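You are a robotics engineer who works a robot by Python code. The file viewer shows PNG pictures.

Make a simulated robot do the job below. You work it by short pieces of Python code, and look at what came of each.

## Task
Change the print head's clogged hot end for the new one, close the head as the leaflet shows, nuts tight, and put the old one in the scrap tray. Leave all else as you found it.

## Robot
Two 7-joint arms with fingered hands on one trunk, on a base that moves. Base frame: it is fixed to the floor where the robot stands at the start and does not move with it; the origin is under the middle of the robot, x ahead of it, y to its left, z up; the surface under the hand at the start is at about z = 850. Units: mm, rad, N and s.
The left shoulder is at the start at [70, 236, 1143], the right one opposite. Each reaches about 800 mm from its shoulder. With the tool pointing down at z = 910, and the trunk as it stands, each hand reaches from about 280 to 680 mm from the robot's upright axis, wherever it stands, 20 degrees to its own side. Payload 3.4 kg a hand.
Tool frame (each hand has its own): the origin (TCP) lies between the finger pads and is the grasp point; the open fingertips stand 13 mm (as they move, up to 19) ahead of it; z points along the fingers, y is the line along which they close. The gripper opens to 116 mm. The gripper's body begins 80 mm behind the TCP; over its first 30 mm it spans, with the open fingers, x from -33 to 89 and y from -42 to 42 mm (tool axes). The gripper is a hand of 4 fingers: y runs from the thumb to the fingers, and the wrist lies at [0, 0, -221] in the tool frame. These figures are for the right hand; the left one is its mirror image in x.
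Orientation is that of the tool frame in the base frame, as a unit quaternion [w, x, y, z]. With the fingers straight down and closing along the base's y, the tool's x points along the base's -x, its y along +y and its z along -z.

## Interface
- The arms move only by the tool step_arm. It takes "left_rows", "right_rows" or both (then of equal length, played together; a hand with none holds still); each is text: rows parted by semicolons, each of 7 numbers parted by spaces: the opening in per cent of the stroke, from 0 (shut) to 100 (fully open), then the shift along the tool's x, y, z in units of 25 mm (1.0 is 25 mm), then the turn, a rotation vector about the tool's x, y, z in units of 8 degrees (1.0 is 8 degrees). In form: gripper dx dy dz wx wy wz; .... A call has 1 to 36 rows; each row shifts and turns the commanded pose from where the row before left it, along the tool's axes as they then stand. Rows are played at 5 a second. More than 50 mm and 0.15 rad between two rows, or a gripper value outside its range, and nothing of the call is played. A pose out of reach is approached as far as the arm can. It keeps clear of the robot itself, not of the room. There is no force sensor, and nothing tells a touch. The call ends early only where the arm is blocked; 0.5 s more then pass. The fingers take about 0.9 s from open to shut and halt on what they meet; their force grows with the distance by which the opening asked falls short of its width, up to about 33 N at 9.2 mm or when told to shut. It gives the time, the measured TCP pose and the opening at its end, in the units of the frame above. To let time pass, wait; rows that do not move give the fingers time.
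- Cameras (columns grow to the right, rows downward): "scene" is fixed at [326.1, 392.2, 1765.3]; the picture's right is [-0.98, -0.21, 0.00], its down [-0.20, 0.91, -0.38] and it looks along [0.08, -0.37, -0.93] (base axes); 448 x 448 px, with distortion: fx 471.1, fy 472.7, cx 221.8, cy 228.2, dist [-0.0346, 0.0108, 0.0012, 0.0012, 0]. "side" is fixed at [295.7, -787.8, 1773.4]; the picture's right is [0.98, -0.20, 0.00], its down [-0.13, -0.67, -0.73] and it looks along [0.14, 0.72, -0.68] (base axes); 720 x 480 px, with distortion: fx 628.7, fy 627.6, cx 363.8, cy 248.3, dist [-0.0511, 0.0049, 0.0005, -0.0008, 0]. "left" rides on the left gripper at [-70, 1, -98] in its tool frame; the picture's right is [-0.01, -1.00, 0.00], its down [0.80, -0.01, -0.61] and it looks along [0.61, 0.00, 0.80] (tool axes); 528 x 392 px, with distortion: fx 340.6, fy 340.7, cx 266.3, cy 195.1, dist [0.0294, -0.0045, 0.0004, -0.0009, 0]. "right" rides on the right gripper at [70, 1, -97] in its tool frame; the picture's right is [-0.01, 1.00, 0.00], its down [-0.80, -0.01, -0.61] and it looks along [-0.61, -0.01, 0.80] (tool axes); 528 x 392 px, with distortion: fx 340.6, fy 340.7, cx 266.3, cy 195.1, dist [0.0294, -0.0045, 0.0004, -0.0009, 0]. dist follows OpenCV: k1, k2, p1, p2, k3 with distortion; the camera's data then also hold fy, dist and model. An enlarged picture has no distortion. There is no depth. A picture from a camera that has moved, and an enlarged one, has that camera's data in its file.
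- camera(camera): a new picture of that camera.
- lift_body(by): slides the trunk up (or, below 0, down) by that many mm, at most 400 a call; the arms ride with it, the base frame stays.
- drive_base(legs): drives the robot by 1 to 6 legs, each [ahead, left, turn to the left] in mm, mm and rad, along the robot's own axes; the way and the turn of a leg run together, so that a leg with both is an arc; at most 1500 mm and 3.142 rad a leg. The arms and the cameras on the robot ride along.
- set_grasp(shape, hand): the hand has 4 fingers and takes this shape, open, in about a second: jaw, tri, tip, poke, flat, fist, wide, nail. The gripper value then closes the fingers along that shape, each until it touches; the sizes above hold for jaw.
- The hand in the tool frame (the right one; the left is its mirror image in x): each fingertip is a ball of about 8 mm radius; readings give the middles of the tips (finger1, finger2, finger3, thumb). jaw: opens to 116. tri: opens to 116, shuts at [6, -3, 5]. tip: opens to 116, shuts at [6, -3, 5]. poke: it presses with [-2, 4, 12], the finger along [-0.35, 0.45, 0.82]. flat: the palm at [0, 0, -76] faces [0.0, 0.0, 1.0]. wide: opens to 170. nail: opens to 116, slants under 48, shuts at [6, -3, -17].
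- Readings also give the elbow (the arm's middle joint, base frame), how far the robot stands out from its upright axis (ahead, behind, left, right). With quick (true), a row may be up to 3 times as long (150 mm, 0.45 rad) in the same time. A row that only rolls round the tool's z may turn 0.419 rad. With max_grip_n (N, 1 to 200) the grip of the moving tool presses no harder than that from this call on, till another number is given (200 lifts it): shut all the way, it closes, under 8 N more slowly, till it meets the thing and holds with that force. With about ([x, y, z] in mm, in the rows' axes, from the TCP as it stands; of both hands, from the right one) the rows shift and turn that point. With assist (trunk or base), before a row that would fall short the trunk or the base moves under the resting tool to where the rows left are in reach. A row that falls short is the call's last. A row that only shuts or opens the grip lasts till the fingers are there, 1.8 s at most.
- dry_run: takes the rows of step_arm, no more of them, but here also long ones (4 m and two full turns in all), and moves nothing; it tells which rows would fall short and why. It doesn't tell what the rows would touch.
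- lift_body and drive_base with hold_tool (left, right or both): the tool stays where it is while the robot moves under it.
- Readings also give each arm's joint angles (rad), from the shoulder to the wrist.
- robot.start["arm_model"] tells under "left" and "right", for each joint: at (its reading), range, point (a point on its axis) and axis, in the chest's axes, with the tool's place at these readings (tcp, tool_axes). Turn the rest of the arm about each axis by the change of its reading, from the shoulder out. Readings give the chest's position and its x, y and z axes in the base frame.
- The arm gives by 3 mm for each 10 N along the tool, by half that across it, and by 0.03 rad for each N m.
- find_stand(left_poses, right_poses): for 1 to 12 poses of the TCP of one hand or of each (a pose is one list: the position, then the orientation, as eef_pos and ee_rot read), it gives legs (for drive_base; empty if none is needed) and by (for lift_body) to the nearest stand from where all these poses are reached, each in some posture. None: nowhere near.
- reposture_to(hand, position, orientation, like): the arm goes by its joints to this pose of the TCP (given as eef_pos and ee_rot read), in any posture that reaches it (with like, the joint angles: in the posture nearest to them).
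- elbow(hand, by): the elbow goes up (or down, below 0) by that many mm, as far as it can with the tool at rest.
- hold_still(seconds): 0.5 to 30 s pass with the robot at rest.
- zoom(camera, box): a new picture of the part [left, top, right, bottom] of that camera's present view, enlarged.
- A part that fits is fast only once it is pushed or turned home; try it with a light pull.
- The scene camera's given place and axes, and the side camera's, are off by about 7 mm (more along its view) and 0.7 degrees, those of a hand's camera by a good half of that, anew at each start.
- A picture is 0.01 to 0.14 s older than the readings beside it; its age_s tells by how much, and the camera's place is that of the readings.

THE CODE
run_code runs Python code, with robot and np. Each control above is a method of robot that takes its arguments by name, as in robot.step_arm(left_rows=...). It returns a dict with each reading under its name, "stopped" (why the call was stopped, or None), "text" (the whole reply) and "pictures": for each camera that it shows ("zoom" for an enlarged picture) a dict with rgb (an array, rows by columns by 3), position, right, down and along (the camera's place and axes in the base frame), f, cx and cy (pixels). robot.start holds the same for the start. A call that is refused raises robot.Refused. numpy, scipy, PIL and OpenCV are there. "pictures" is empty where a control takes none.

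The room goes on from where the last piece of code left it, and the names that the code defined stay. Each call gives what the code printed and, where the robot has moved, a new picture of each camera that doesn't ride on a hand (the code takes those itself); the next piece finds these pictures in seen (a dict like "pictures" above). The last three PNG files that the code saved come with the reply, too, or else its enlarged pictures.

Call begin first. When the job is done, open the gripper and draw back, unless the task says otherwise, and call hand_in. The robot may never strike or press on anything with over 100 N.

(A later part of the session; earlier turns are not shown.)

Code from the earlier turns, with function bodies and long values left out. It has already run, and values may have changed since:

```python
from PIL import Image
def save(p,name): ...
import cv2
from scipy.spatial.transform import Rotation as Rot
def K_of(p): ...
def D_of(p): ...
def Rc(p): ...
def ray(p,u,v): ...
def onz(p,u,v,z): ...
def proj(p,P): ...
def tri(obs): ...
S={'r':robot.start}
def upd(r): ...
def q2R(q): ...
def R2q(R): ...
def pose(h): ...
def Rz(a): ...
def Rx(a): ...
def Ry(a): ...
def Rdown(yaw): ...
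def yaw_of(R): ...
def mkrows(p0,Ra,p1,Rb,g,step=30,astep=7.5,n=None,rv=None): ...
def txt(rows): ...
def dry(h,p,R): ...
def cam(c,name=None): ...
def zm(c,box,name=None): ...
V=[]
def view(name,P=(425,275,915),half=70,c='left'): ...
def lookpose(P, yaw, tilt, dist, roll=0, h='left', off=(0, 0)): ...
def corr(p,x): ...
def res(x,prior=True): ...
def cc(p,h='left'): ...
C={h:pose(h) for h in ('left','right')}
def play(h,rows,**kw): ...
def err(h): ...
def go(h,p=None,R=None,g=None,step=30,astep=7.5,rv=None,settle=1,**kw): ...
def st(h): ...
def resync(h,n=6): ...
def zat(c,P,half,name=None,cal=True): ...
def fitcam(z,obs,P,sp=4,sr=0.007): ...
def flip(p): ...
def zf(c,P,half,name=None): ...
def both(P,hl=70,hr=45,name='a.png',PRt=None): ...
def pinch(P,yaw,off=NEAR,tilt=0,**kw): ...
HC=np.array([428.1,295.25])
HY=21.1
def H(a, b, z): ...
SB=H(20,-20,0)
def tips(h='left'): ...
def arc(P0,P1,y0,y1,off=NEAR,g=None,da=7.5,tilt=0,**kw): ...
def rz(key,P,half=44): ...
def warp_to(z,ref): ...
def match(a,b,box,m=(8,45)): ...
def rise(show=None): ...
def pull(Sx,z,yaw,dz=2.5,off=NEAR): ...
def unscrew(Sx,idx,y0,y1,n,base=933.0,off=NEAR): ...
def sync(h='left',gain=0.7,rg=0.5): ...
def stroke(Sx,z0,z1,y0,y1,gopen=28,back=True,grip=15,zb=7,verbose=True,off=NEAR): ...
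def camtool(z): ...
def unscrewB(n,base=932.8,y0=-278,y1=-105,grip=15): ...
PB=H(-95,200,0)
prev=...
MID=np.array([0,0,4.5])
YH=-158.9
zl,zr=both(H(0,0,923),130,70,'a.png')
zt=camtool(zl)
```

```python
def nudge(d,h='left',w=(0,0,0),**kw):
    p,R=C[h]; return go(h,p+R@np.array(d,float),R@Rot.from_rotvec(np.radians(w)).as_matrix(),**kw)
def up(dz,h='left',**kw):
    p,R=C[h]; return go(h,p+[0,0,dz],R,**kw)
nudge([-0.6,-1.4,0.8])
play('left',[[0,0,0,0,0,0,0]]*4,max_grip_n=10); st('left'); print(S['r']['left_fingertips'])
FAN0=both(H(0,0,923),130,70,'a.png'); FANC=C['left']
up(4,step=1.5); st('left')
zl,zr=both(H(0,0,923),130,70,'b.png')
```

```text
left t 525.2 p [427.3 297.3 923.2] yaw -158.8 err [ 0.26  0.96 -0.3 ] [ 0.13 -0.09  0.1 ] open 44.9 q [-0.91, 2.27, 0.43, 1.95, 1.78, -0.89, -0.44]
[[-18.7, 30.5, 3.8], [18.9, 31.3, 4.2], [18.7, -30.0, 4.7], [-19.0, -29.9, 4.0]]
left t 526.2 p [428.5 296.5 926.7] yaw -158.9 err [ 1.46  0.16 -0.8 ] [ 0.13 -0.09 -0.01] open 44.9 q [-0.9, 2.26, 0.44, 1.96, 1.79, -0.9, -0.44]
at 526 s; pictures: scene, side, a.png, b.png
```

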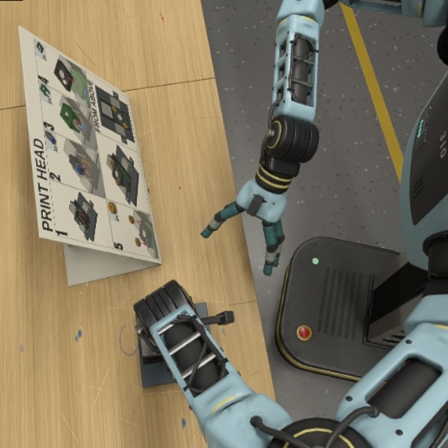

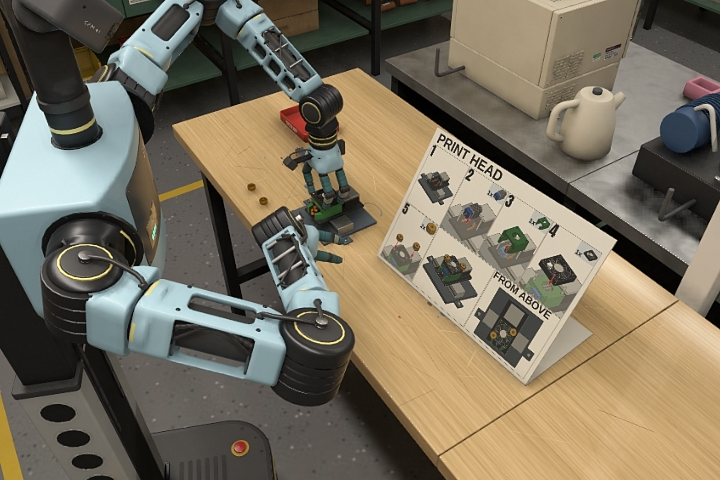

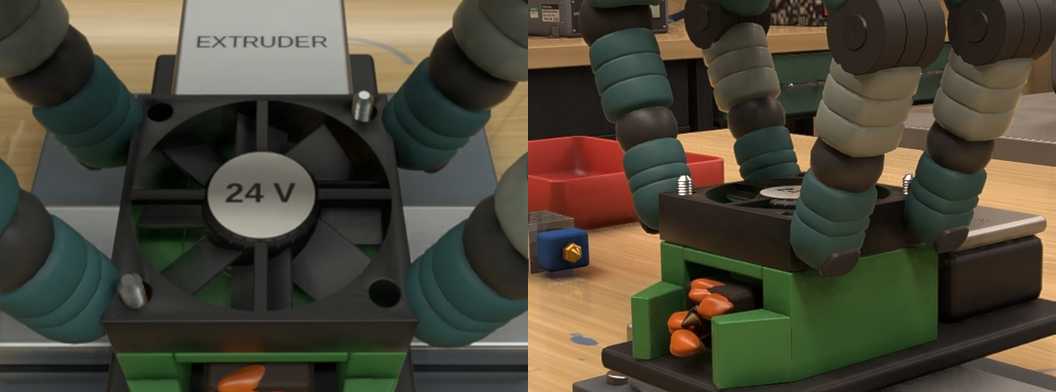

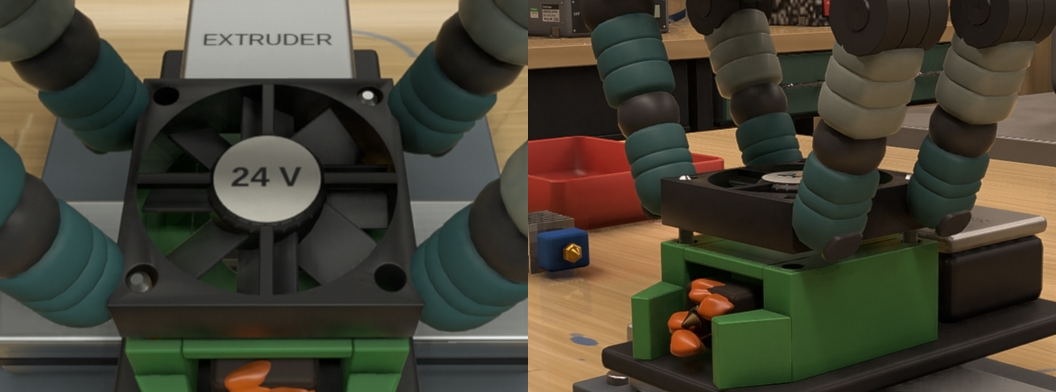

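```python
up(16,step=2); st('left')
FAN1=both(H(0,0,933),130,70,'a.png')
up(30,step=8)
PF=H(-20,275,0); print(PF)
pinch(PF+[0,0,970],YH,off=MID); sync(); pinch(PF+[0,0,890],YH,off=MID); sync(); pinch(PF+[0,0,866],YH,off=MID,step=8); sync(gain=0.5); st('left')
zl,zr=both(PF+[0,0,865],200,40,'b.png')
```

```text
left t 528.1 p [427.2 295.5 943.7] yaw -158.8 err [ 0.16 -0.84  0.2 ] [ 0.13 -0.09  0.1 ] open 44.9 q [-0.85, 2.24, 0.44, 1.97, 1.81, -0.94, -0.45]
[310.44 544.61   0.  ]
left t 534.5 p [310.8 545.4 871.7] yaw -159.4 err [0.18 0.39 0.6 ] [ 0.01 -0.06 -0.24] open 44.5 q [0.18, 1.82, -0.89, 1.74, 1.74, -0.85, -1.24]
at 534 s; pictures: scene, side, a.png, b.png
```

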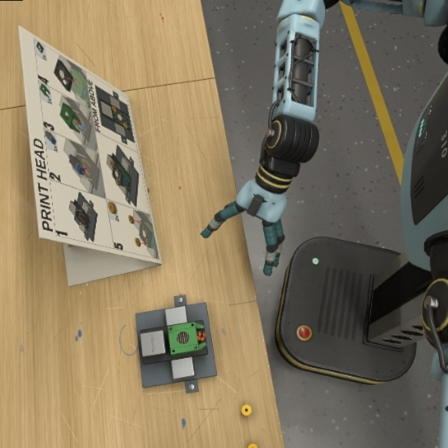

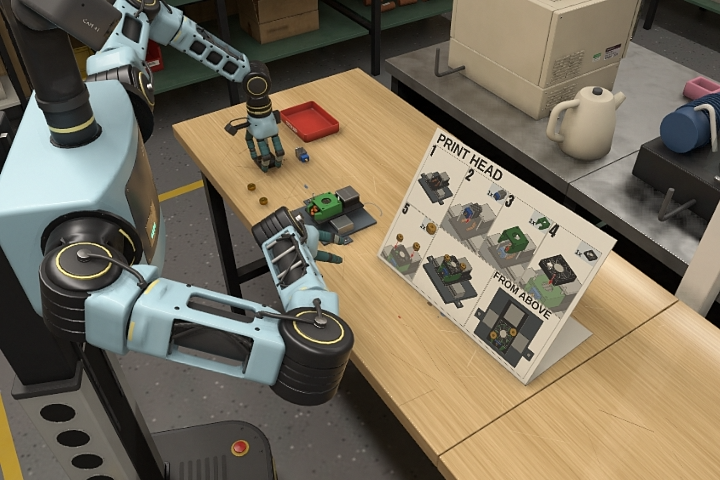

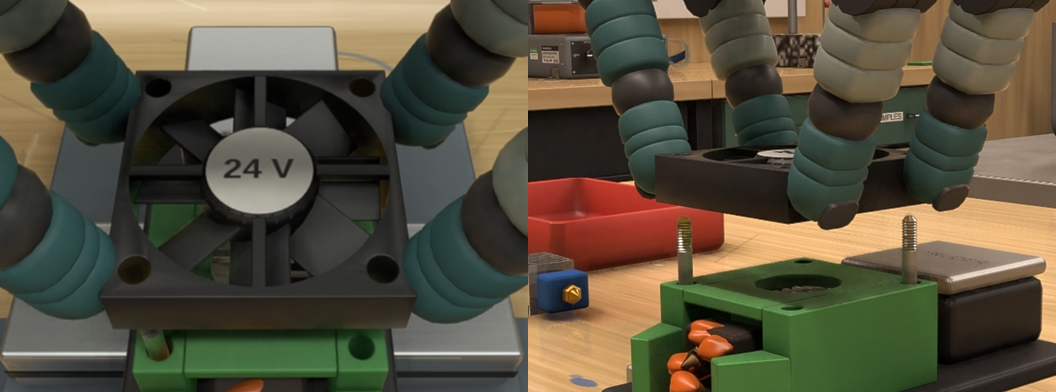

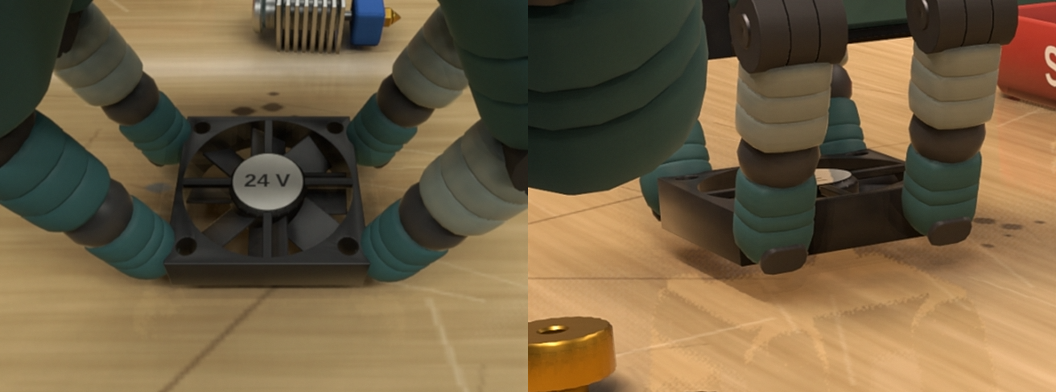

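```python
pinch(PF+[0,0,861],YH,off=MID,step=3); pinch(PF+[0,0,858.8],YH,off=MID,step=3); st('left')
zl,zr=both(PF+[0,0,860],200,40,'c.png')
play('left',[[g,0,0,0,0,0,0] for g in (40,46,52,58,58)])
pinch(PF+[0,0,900],YH,off=MID,step=8)
zl,zr=both(PF+[0,0,860],150,40,'a.png')
pinch(PF+[0,0,970],YH,off=MID); pinch(H(0,0,970),YH,off=MID); sync(); pinch(H(0,0,945),YH,off=MID); sync(gain=0.5); st('left')
zl,zr=both(H(0,0,911),130,70,'b.png')
```

```text
left t 535.6 p [310.6 544.6 863.4] yaw -158.8 err [ 0.16 -0.01  0.1 ] [0.09 0.13 0.1 ] open 44.5 q [0.18, 1.8, -0.89, 1.73, 1.72, -0.84, -1.22]
left t 543.9 p [429.1 295.3 949. ] yaw -158.8 err [ 0.5   0.03 -0.25] [0.04 0.12 0.05] open 66.6 q [-0.85, 2.23, 0.47, 1.97, 1.82, -0.98, -0.46]
at 544 s; pictures: scene, side, c.png, a.png, b.png
```

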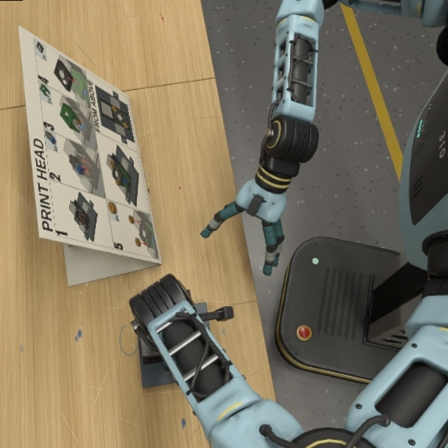

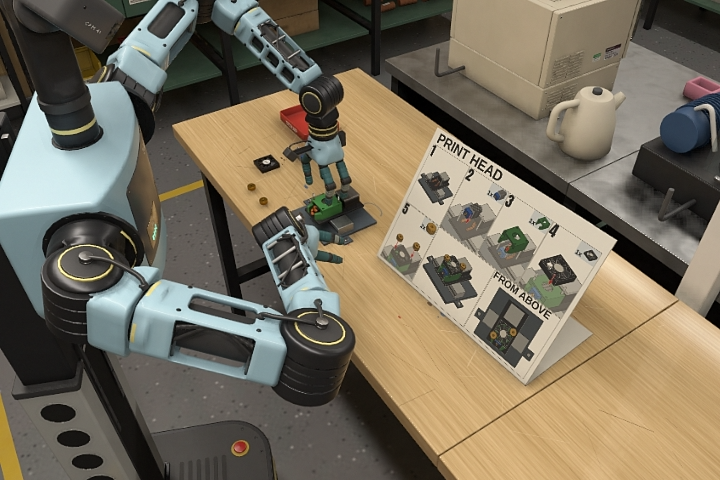

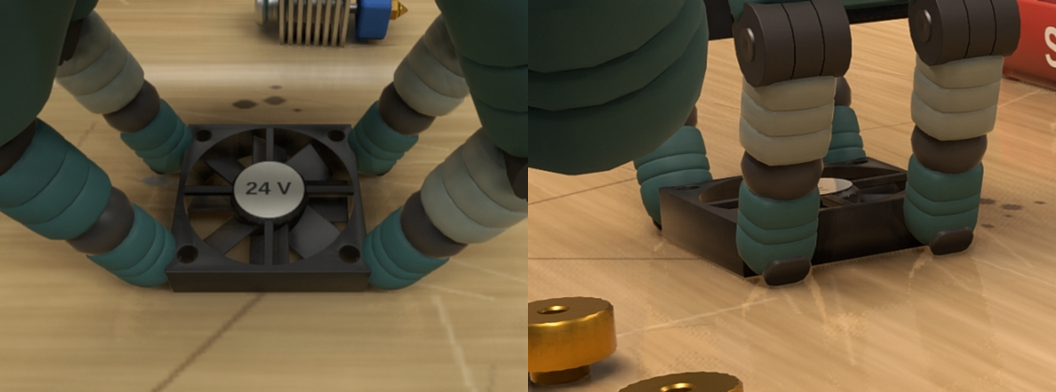

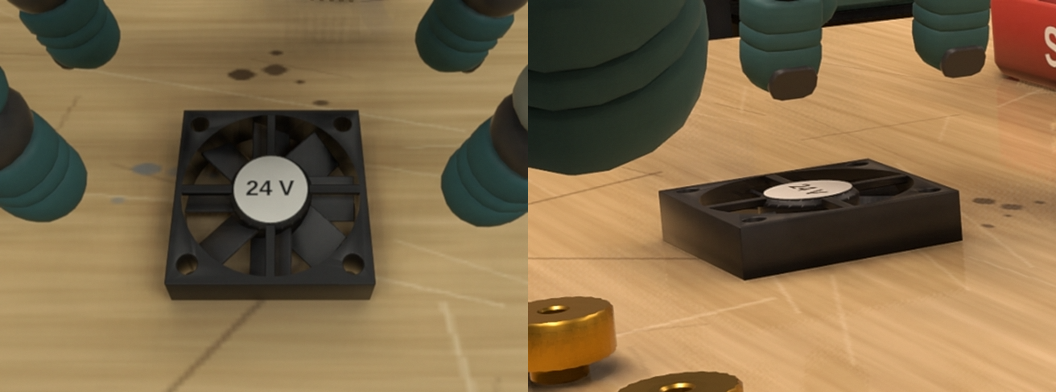

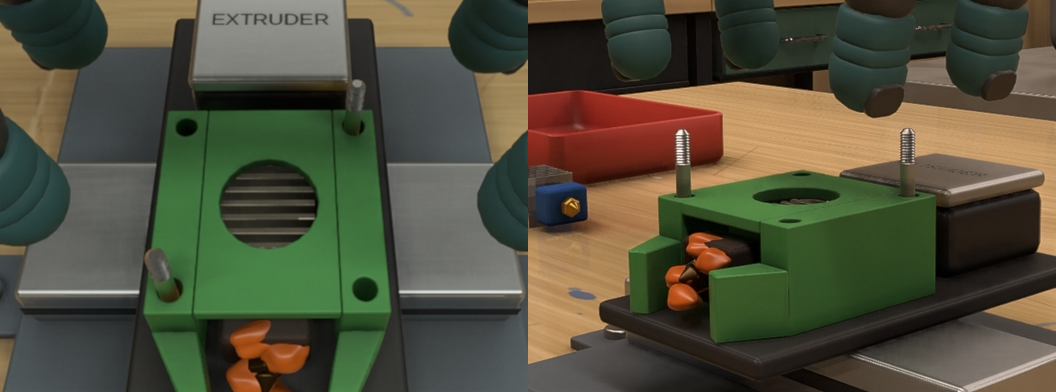

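```python
pinch(H(0,0,908),YH,off=MID,step=8); sync(gain=0.5); pinch(H(0,0,901.5),YH,off=MID); st('left')
zl,zr=both(H(0,0,908),140,70,'a.png')
zt=camtool(zl); zz=pose('left')[0][2]-911; print(zz,proj(zt,[[0,0,zz],[-20,20,zz],[20,-20,zz]]))
```

```text
left t 546.5 p [429.2 294.8 906.2] yaw -159.3 err [ 1.1  -0.45  0.2 ] [-0.32 -0.18 -0.37] open 66.6 q [-0.98, 2.26, 0.46, 1.93, 1.75, -0.86, -0.44]
-4.7999999999999545 [[267.25 182.34]
 [383.44 275.91]
 [172.3  105.87]]
at 546 s; pictures: scene, side, a.png
```

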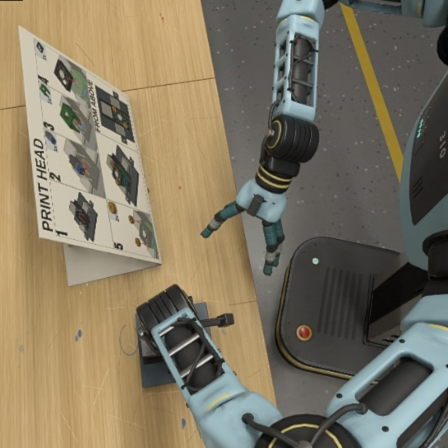

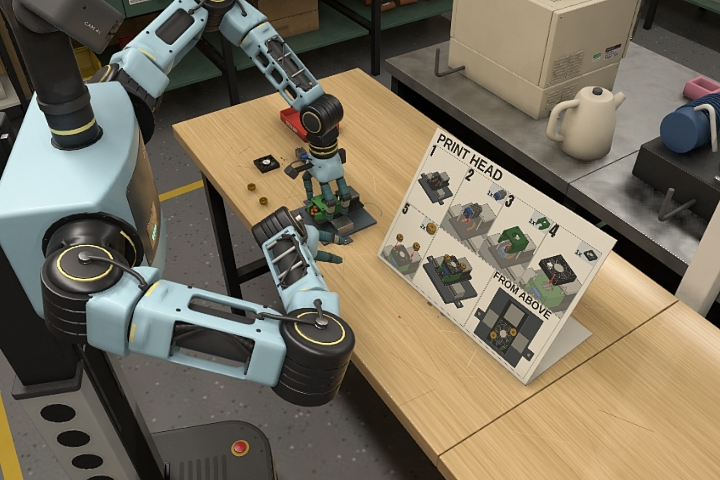

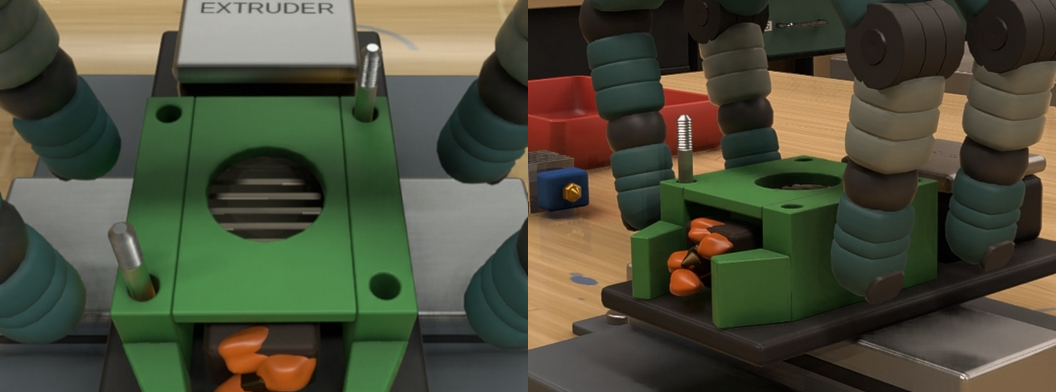

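```python
nudge([-1.7,0,0])
play('left',[[0,0,0,0,0,0,0]]*4,max_grip_n=10); st('left'); print(S['r']['left_fingertips'])
SH0=both(H(0,0,908),140,70,'a.png'); SHC=C['left']
up(8,step=1.5); st('left')
zl,zr=both(H(0,0,912),140,70,'b.png')
```

```text
left t 548.8 p [427.  293.7 905.6] yaw -159.3 err [ 0.49 -0.94 -0.4 ] [-0.32 -0.18 -0.37] open 46.4 q [-0.98, 2.26, 0.46, 1.94, 1.75, -0.86, -0.43]
[[-18.4, 29.2, 4.6], [19.4, 28.1, 4.0], [19.0, -32.9, 5.0], [-18.8, -31.9, 3.9]]
left t 550.5 p [427.2 294.1 914.9] yaw -159.3 err [ 0.69 -0.54  0.9 ] [-0.3  -0.29 -0.37] open 46.4 q [-0.95, 2.26, 0.45, 1.95, 1.76, -0.88, -0.43]
at 551 s; pictures: scene, side, a.png, b.png
```

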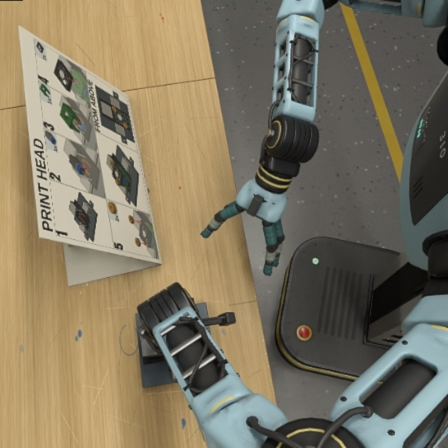

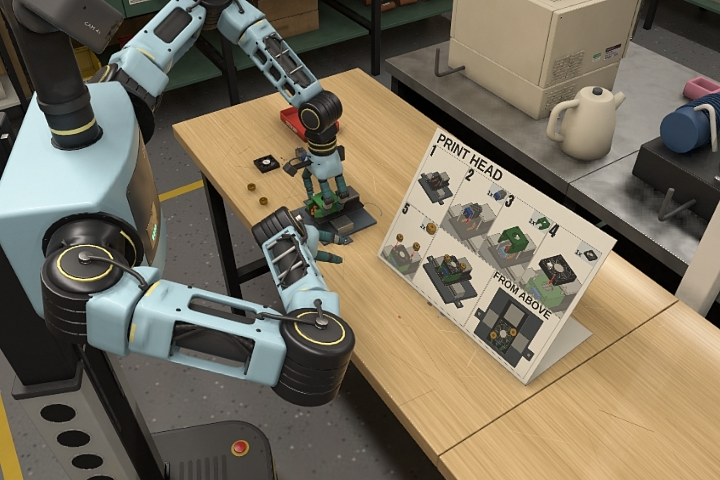

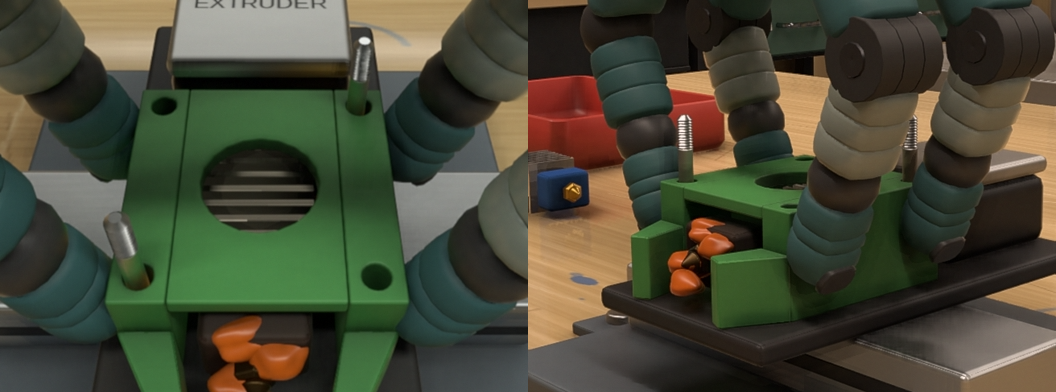

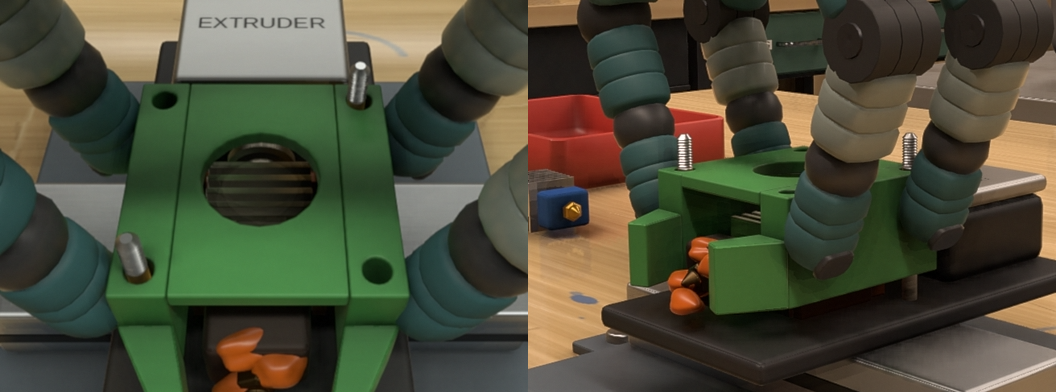

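```python
up(20,step=2); st('left')
up(20,step=2); st('left')
SH1=both(H(0,0,950),140,80,'a.png',PRt=H(0,0,925))
```

```text
left t 552.8 p [427.3 294.7 933. ] yaw -159.3 err [ 0.79  0.06 -1.  ] [-0.41 -0.31 -0.37] open 46.4 q [-0.89, 2.23, 0.45, 1.97, 1.78, -0.93, -0.44]
left t 555.3 p [427.4 293.6 953.3] yaw -159.3 err [ 0.89 -1.04 -0.7 ] [-0.32 -0.18 -0.37] open 46.4 q [-0.83, 2.21, 0.46, 1.99, 1.81, -0.98, -0.46]
at 555 s; pictures: scene, side, a.png
```

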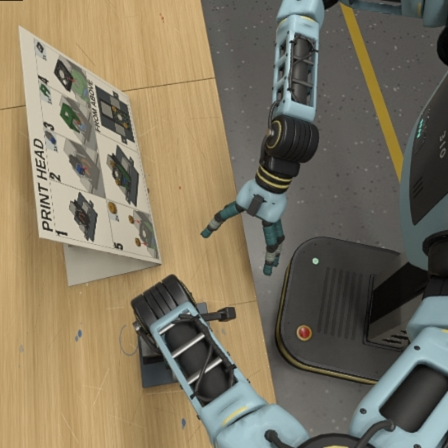

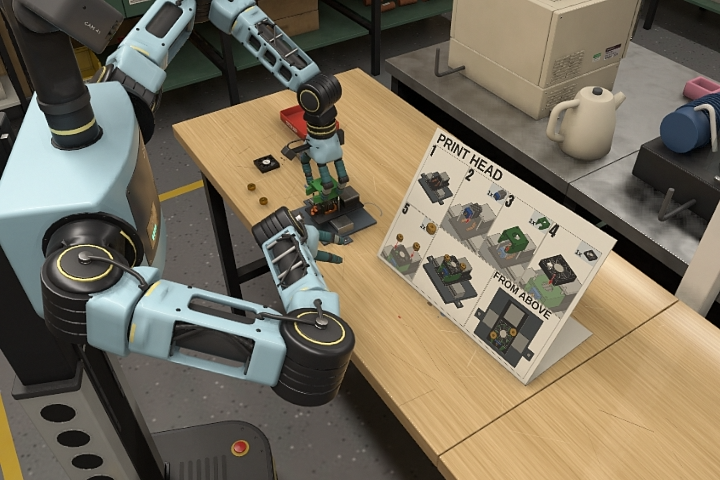

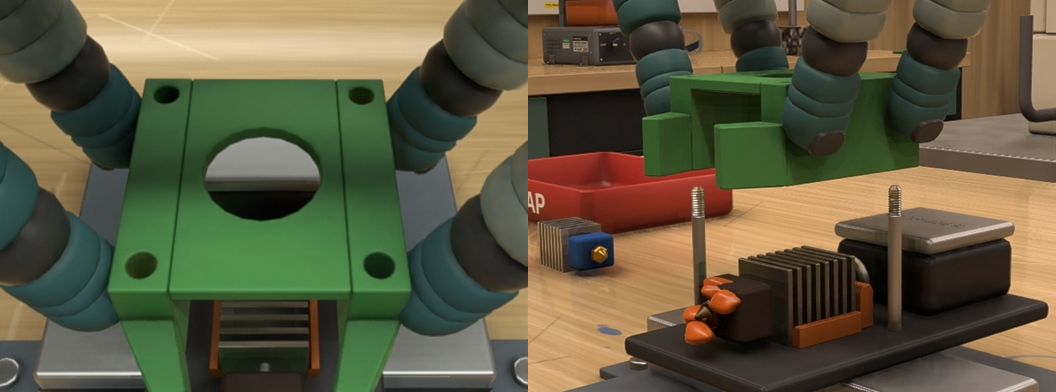

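```python
up(20,step=8)
PS=H(-5,170,0); print(PS)
pinch(PS+[0,0,970],YH,off=MID); sync(); pinch(PS+[0,0,895],YH,off=MID); sync(); pinch(PS+[0,0,873],YH,off=MID,step=8); sync(gain=0.5); st('left')
prev=None; ims=[]
for z in (870,868.5,867.5,866.5):
    pinch(PS+[0,0,z],YH,off=MID); im=rz('PS',PS+[0,0,865],44)['rgb']; ims.append(im)
    if prev is not None: print(z,match(prev,im,(130,130,280,260),(10,20)),err('left')[0])
    prev=im
Image.fromarray(np.hstack([ims[0],ims[-1]])).save('a.png')
```

```text
[362.24 452.05   0.  ]
left t 560.7 p [362.1 451.8 878.6] yaw -159.4 err [-0.07 -0.13  0.55] [ 0.    0.   -0.24] open 46.3 q [-0.02, 1.6, -0.45, 1.88, 1.44, -1.11, -0.88]
868.5 (np.float32(1.6612549), np.float32(5.060913), 0.9935596585273743) [-0.24 -0.15  0.  ]
867.5 (np.float32(-0.3903656), np.float32(5.807785), 0.9912200570106506) [-1.54  0.15  0.9 ]
866.5 (np.float32(0.9767151), np.float32(2.897873), 0.9911728501319885) [0.06 0.15 2.  ]
at 563 s; pictures: scene, side, a.png
```

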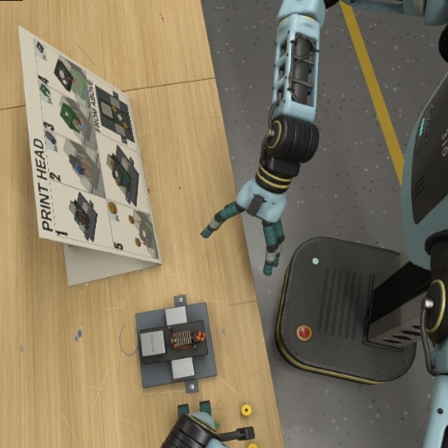

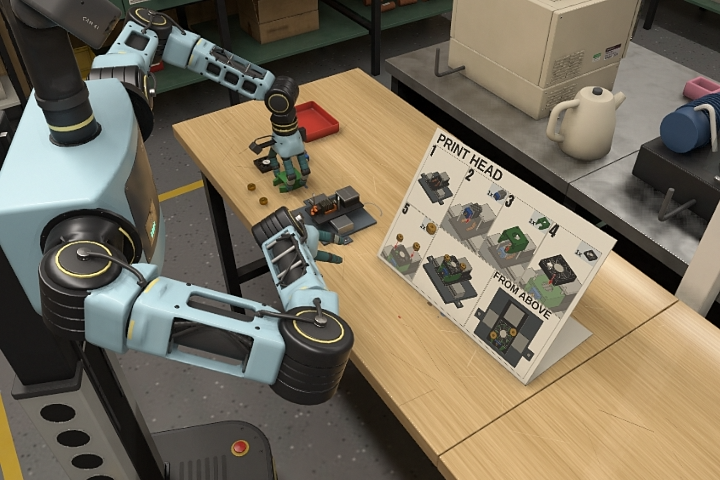

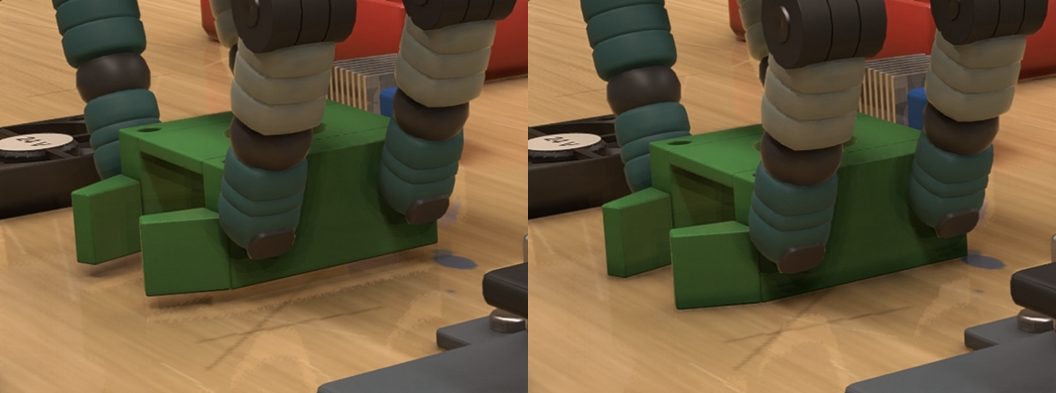

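```python
play('left',[[g,0,0,0,0,0,0] for g in (40,46,52,58,58)])
pinch(PS+[0,0,900],YH,off=MID,step=8); pinch(PS+[0,0,975],YH,off=MID)
U=[]
P=H(-8,0,897)
for nm,(yaw,tilt,dist) in zip('abc',[(YH,-34,175),(YH+90,0,190),(YH-90,0,190)]):
    p,R=lookpose(P,yaw,tilt,dist); print(p)
    go('left',p,R,g=75); upd(robot.hold_still(seconds=0.5)); sync(); st('left')
    z=zf('left',P,85); U.append(z); Image.fromarray(cv2.resize(z['rgb'],None,fx=2,fy=2,interpolation=cv2.INTER_CUBIC)).save(nm+'.png')
    if nm=='b':
        p,R=lookpose(P,YH,0,200); go('left',p,R)
```

```text
[413.82 290.81 951.32]
left t 570.5 p [412.9 292.1 951.6] yaw -159.1 err [-0.28  0.39  0.09] [-0.02  0.09 -0.12] open 84.5 q [-1.16, 2.47, 0.51, 1.4, 2.52, -1.4, -1.02]
[435.98 249.84 950.09]
left t 574.1 p [436.5 250.6 951. ] yaw -69.0 err [0.16 0.23 0.27] [-0.06 -0.09 -0.03] open 84.5 q [-0.86, 2.44, 0.46, 1.96, 1.93, -0.86, 1.19]
[405.3  334.9  950.09]
left t 581.0 p [405.3 333.4 950. ] yaw 111.2 err [ 0.   -0.45 -0.03] [ 0.09 -0.06  0.04] open 84.5 q [-0.78, 2.01, 0.41, 2.03, 1.68, -1.07, -2.08]
at 581 s; pictures: scene, side, a.png, b.png, c.png
```

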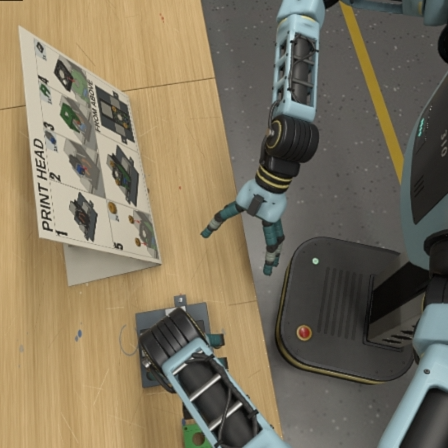

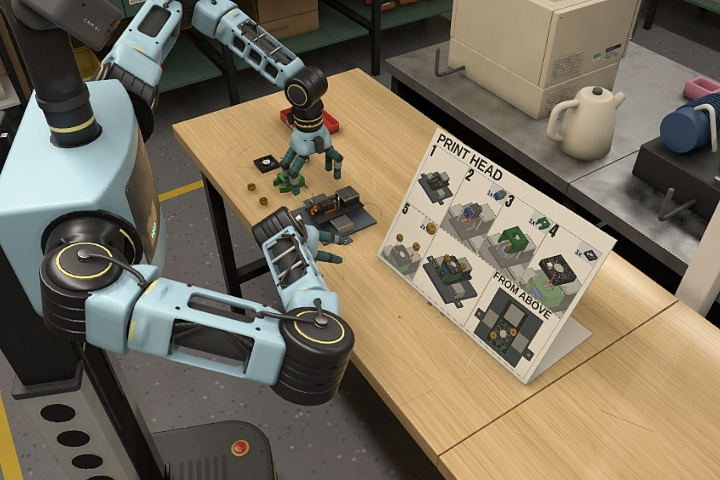

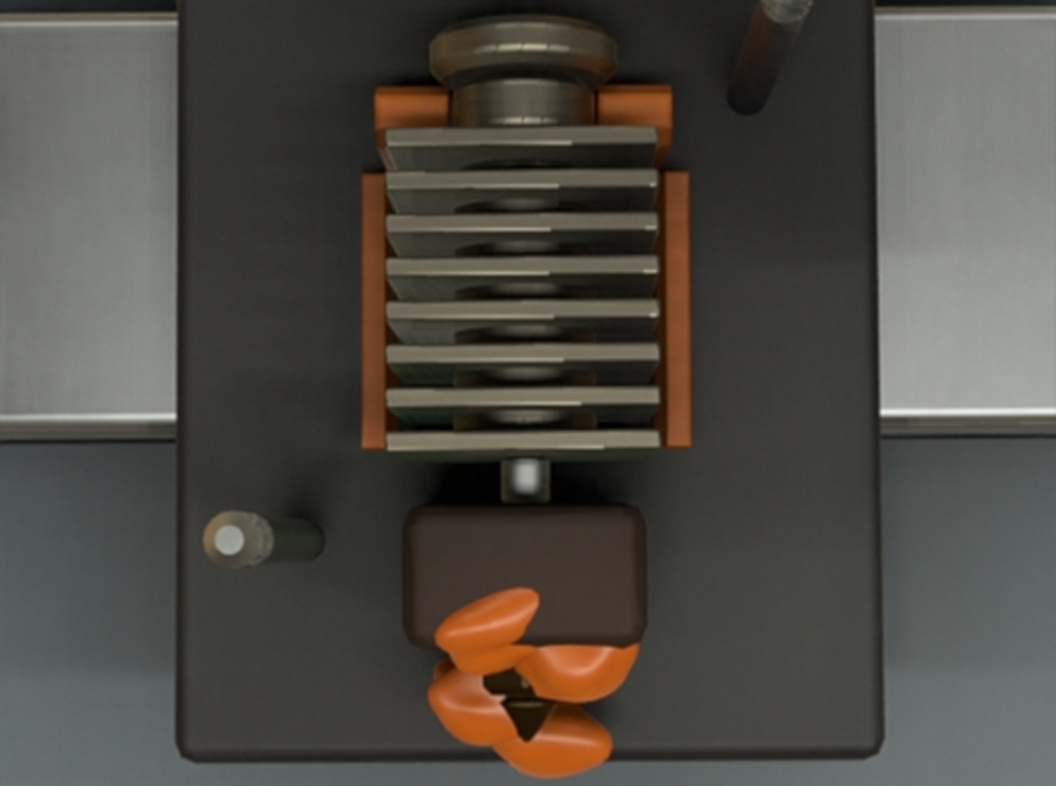

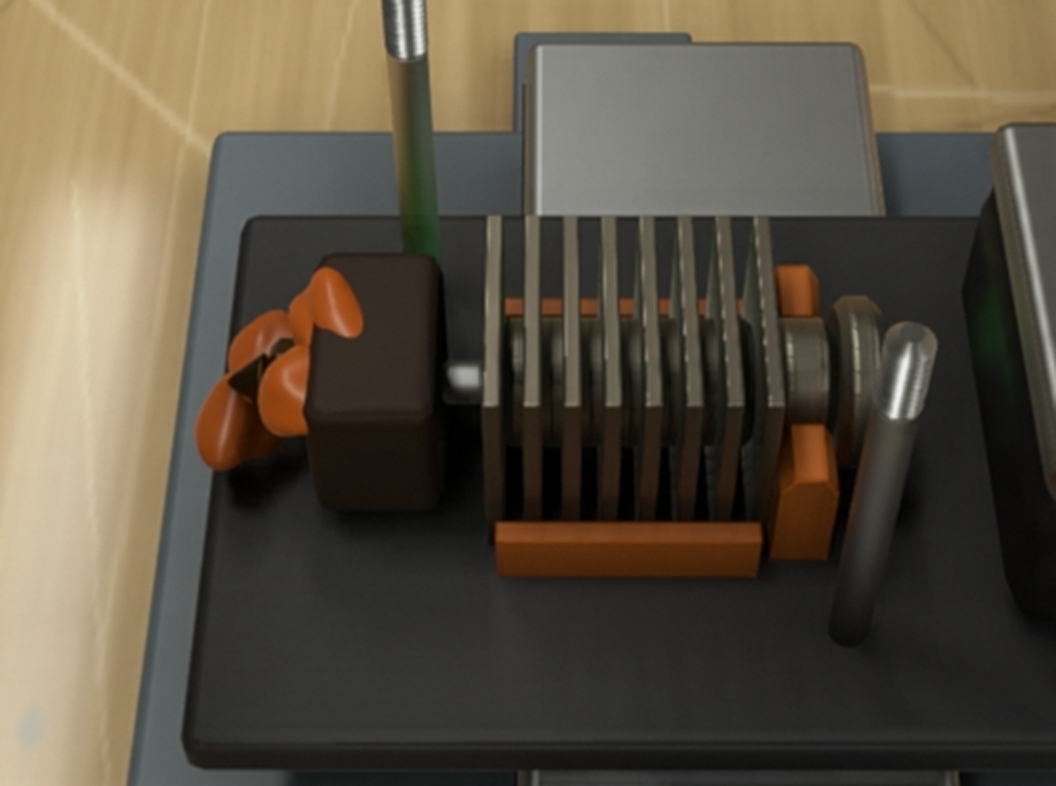

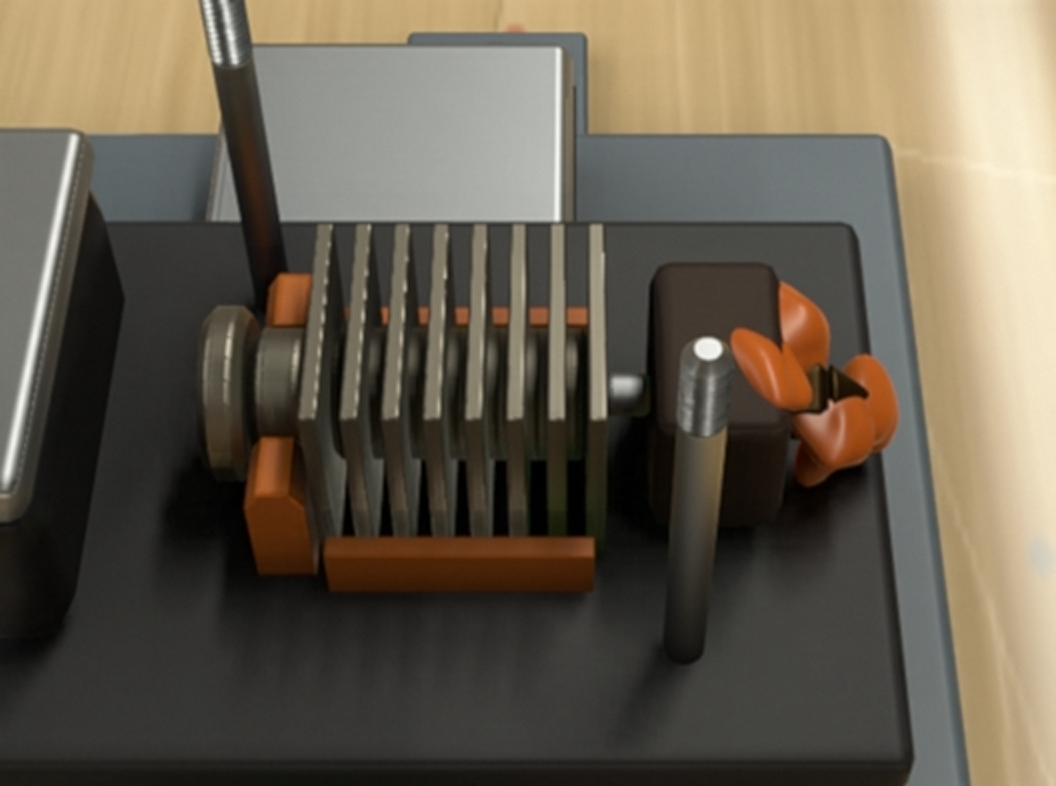

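```python
def toH(P): 
    P=np.array(P); return np.array([*(Rz(-HY)[:2,:2]@(P[:2]-HC)),P[2]])
def t2(*o):
    X,r=tri([(U[i],(u-.5)/2,(v-.5)/2) for i,u,v in o]); return toH(X),np.round(r,2)
print('FL',t2((0,388,449),(1,487,217),(2,607,417)))
print('FR',t2((0,660,446),(1,484,405),(2,603,225)))
print('BL',t2((0,387,129),(1,768,217),(2,300,417)))
print('BR',t2((0,657,127),(1,784,404),(2,318,225)))
print('studA',t2((0,229,540),(2,708,348)))
print('studAbase',t2((0,304,538),(2,685,648)))
print('studBbase',t2((0,746,95),(1,848,631)))
print('railR outer front top',t2((0,692,446),(1,497,540)),'back',t2((0,689,172),(1,762,540)))
print('railL outer front top',t2((0,362,448),(2,594,555)),'back',t2((0,362,174),(2,325,555)))
print('fork R top',t2((0,670,105),(1,808,480)),'fork L',t2((0,377,107),(2,272,492)))
print('nozzle',t2((0,527,740),(1,228,380),(2,868,394)))
print('block top FR',t2((0,643,640),(1,308,413)),'BR',t2((0,640,508),(1,437,413)))
print('collar top',t2((0,524,45),(1,860,352),(2,222,362)))
```

```text
FL (array([-13.27,  11.14, 908.31]), array([0.28, 1.68, 1.57]))
FR (array([-13.1 , -10.4 , 908.29]), array([0.27, 1.63, 1.56]))
BL (array([ 12.31,  11.17, 908.25]), array([0.13, 1.65, 1.58]))
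BR (array([ 12.4 , -10.37, 908.3 ]), array([0.17, 1.56, 1.55]))
studA (array([-21.25,  20.44, 928.94]), array([0.49, 0.49]))
studAbase (array([-21.16,  20.08, 885.97]), array([0.98, 0.98]))
studBbase (array([ 20.33, -19.73, 887.26]), array([0.68, 0.68]))
railR outer front top (array([-11.46, -14.17, 893.54]), array([0.92, 0.92])) back (array([ 12.3 , -14.09, 893.46]), array([0.8, 0.8]))
railL outer front top (array([-13.21,  14.36, 892.22]), array([0.76, 0.76])) back (array([ 10.67,  14.44, 892.21]), array([0.87, 0.87]))
fork R top (array([ 16.34, -12.09, 899.98]), array([0.36, 0.36])) fork L (array([ 14.91,  12.6 , 899.32]), array([1.02, 1.02]))
nozzle (array([-37.07,   0.48, 897.83]), array([0.53, 1.7 , 1.61]))
block top FR (array([-27.62,  -9.26, 905.76]), array([0.95, 0.95])) BR (array([-16.81,  -9.07, 905.47]), array([1.21, 1.21]))
collar top (array([ 20.6 ,   0.33, 902.04]), array([0.19, 1.52, 1.49]))
at 581 s; pictures: none, as the robot has not moved
```

```python
FAR=np.array([19,0,4.5])
p,R=C['left']; go('left',p+[0,0,15])
pinch(H(-4,0,965),YH,off=FAR,g=30); sync(); pinch(H(-4,0,940),YH,off=FAR); sync(gain=0.5); st('left')
zl,zr=both(H(-8,0,915),140,70,'a.png')
pinch(H(-4,0,915),YH,off=FAR,step=6); sync(gain=0.5); st('left')
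zl,zr=both(H(-8,0,905),140,70,'b.png')
```

```text
left t 585.5 p [406.2 286.7 944.5] yaw -158.8 err [-0.22 -0.14 -0.  ] [ 0.   -0.    0.05] open 34.9 q [-0.82, 2.22, 0.41, 2.06, 1.76, -0.93, -0.38]
left t 586.9 p [406.4 287.1 919.5] yaw -158.8 err [-0.12  0.06 -0.  ] [-0.01  0.06  0.05] open 34.9 q [-0.9, 2.25, 0.41, 2.03, 1.72, -0.87, -0.36]
at 587 s; pictures: scene, side, a.png, b.png
```

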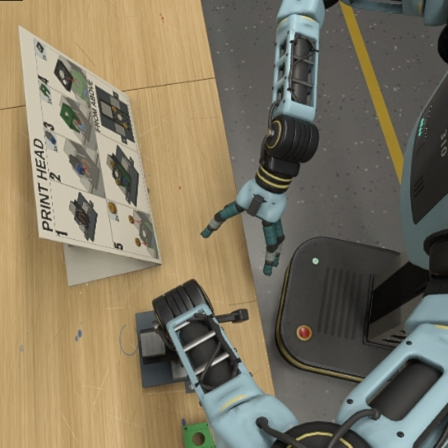

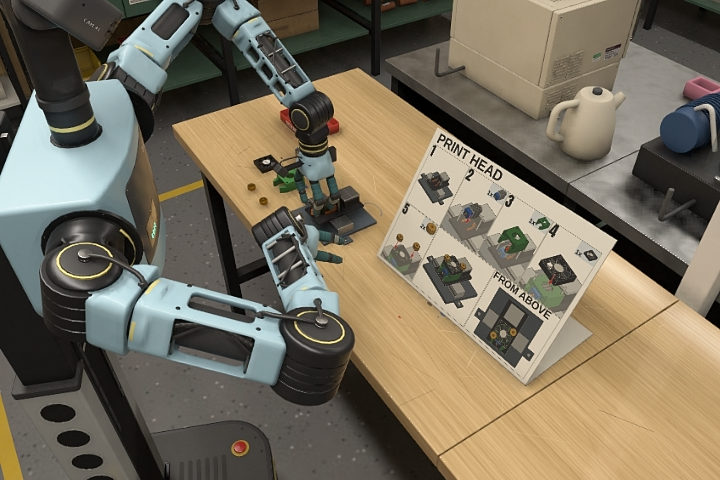

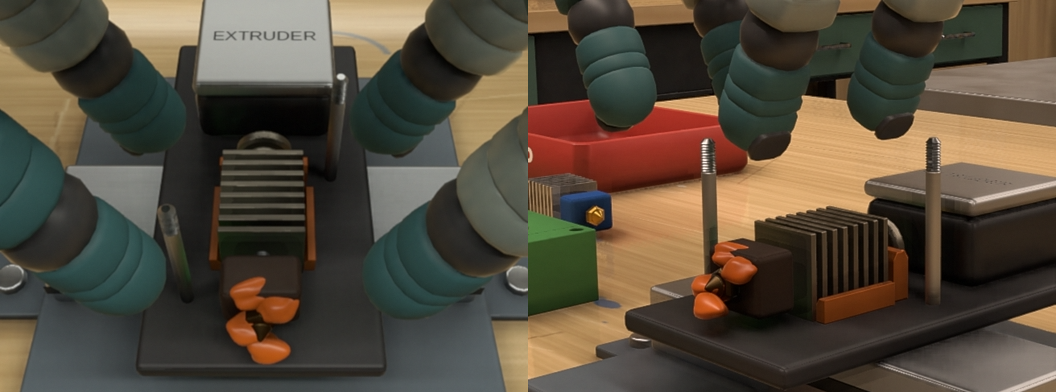

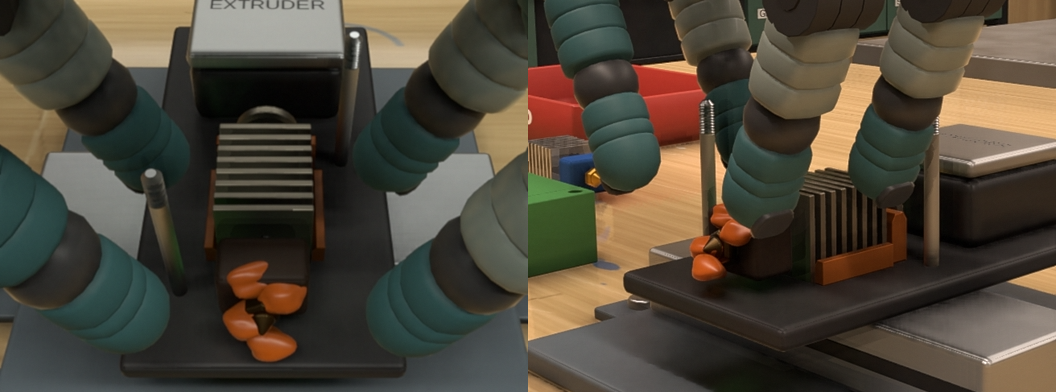

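```python
CT=camtool(cc(V[0]))
for v in V[:7]: 
    q=camtool(cc(v)); print(q['position'],np.round(q['right'],4).tolist(),np.round(q['along'],4).tolist())
nudge([0,-1.5,0]); up(-12.5,step=4); st('left')
play('left',[[11,0,0,0,0,0,0]]*4,max_grip_n=20); st('left'); print(S['r']['left_fingertips'])
HE0=both(H(-8,0,903),130,60,'a.png'); HEC=C['left']; HEP=pose('left')
up(4,step=1); st('left')
zl,zr=both(H(-8,0,905),130,60,'b.png')
```

```text
[-73.78   3.54 -99.08] [-0.0008, -1.0, 0.0039] [0.6108, 0.0027, 0.7918]
[-74.13   0.51 -99.99] [0.0021, -1.0, 0.0036] [0.6127, 0.0041, 0.7903]
[-75.27   0.44 -98.  ] [-0.0024, -1.0, 0.004] [0.6118, 0.0018, 0.791]
[-73.42   2.97 -99.71] [-0.0008, -1.0, 0.0049] [0.6119, 0.0034, 0.7909]
[-74.72   2.26 -99.32] [-0.0011, -1.0, 0.0054] [0.6115, 0.0034, 0.7912]
[-74.28   3.57 -98.94] [-0.0007, -1.0, 0.0059] [0.6125, 0.0042, 0.7904]
[-74.72   1.36 -99.15] [-0.0008, -1.0, 0.006] [0.6114, 0.0042, 0.7913]
left t 588.7 p [406.4 287.  906.3] yaw -158.8 err [ 0.42 -1.43 -0.7 ] [ 0.01 -0.06  0.05] open 34.9 q [-0.94, 2.26, 0.41, 2.02, 1.7, -0.84, -0.35]
left t 591.1 p [406.1 287.2 906.3] yaw -158.8 err [ 0.12 -1.23 -0.7 ] [ 0.01 -0.06  0.05] open 15.0 q [-0.94, 2.26, 0.41, 2.02, 1.7, -0.84, -0.35]
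[[-19.6, 5.3, 0.5], [19.2, 16.8, 4.1], [19.0, -16.1, 4.3], [-19.9, -8.7, 1.2]]
left t 592.7 p [406.  287.1 911.6] yaw -158.8 err [ 0.02 -1.33  0.6 ] [-0.01  0.06  0.05] open 14.9 q [-0.92, 2.26, 0.41, 2.03, 1.7, -0.85, -0.35]
at 593 s; pictures: scene, side, a.png, b.png
```

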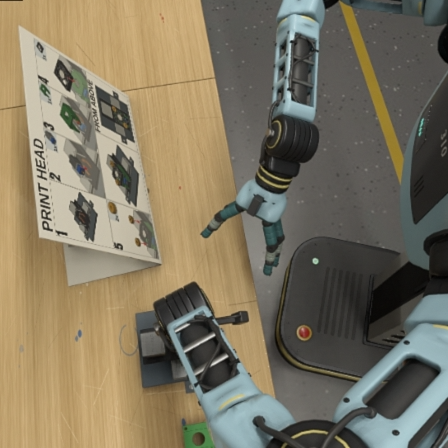

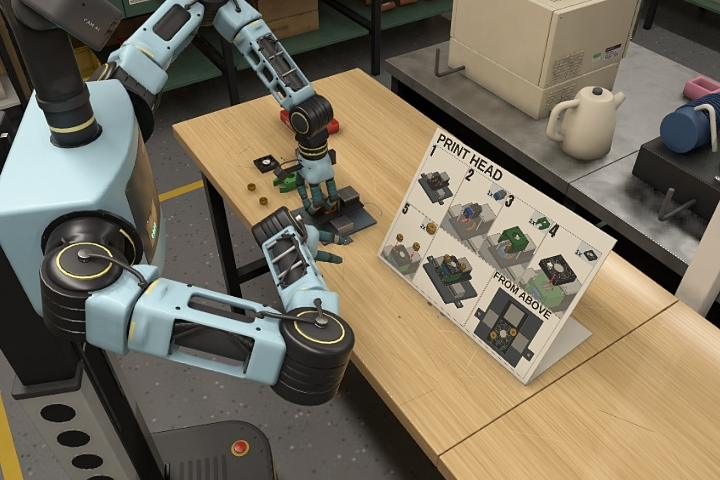

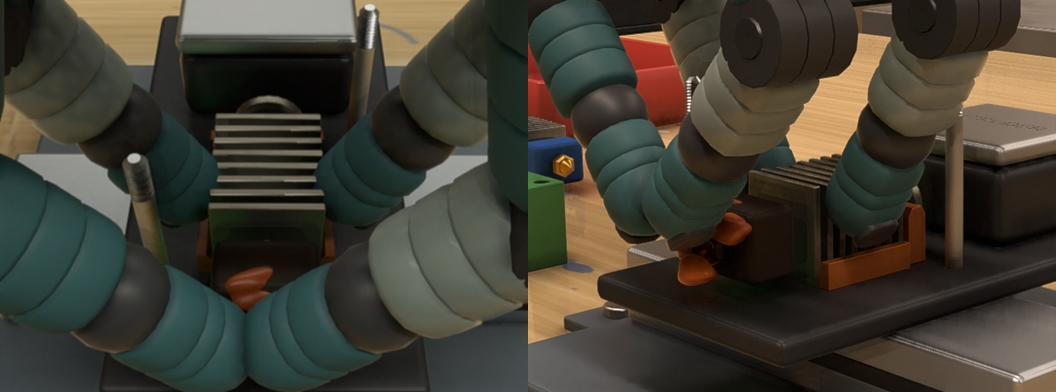

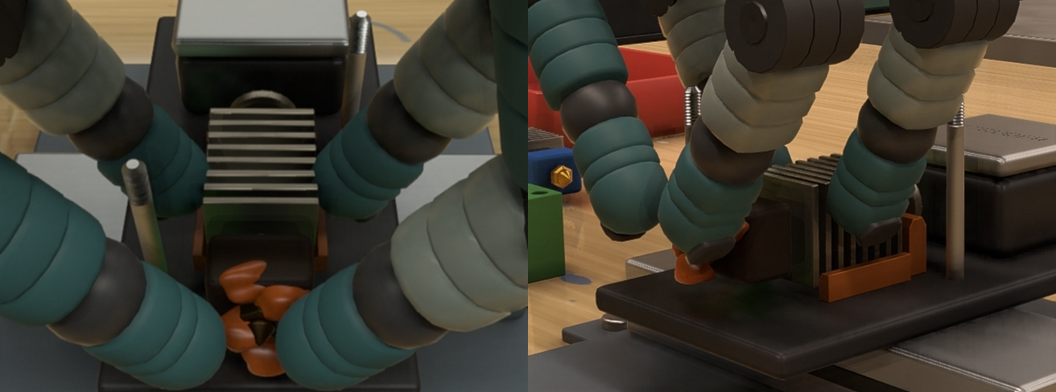

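```python
print(S['r']['left_fingertips'])
up(14,step=1.5); st('left'); print(S['r']['left_fingertips'])
HE1=both(H(-8,0,915),130,60,'a.png')
up(40,step=4); st('left'); print(S['r']['left_fingertips'])
zl,zr=both(H(-8,0,955),130,80,'b.png',PRt=H(0,0,925))
```

```text
[[-18.7, 11.6, 3.4], [18.5, 17.8, 5.6], [19.1, -18.0, 4.6], [-18.7, -13.1, 4.3]]
left t 595.4 p [406.7 288.9 925.8] yaw -158.8 err [0.72 0.47 0.8 ] [-0.01  0.06  0.05] open 13.1 q [-0.88, 2.24, 0.41, 2.04, 1.72, -0.88, -0.37]
[[-18.4, 13.8, 5.0], [19.0, 15.8, 5.5], [19.2, -15.6, 5.5], [-19.1, -13.8, 5.5]]
left t 598.0 p [406.6 288.3 963.4] yaw -158.8 err [ 0.62 -0.13 -1.6 ] [ 0.01 -0.06  0.05] open 13.0 q [-0.76, 2.19, 0.41, 2.08, 1.78, -0.99, -0.4]
[[-18.4, 13.8, 5.0], [19.0, 15.8, 5.5], [19.2, -15.6, 5.5], [-19.1, -13.8, 5.5]]
at 598 s; pictures: scene, side, a.png, b.png
```

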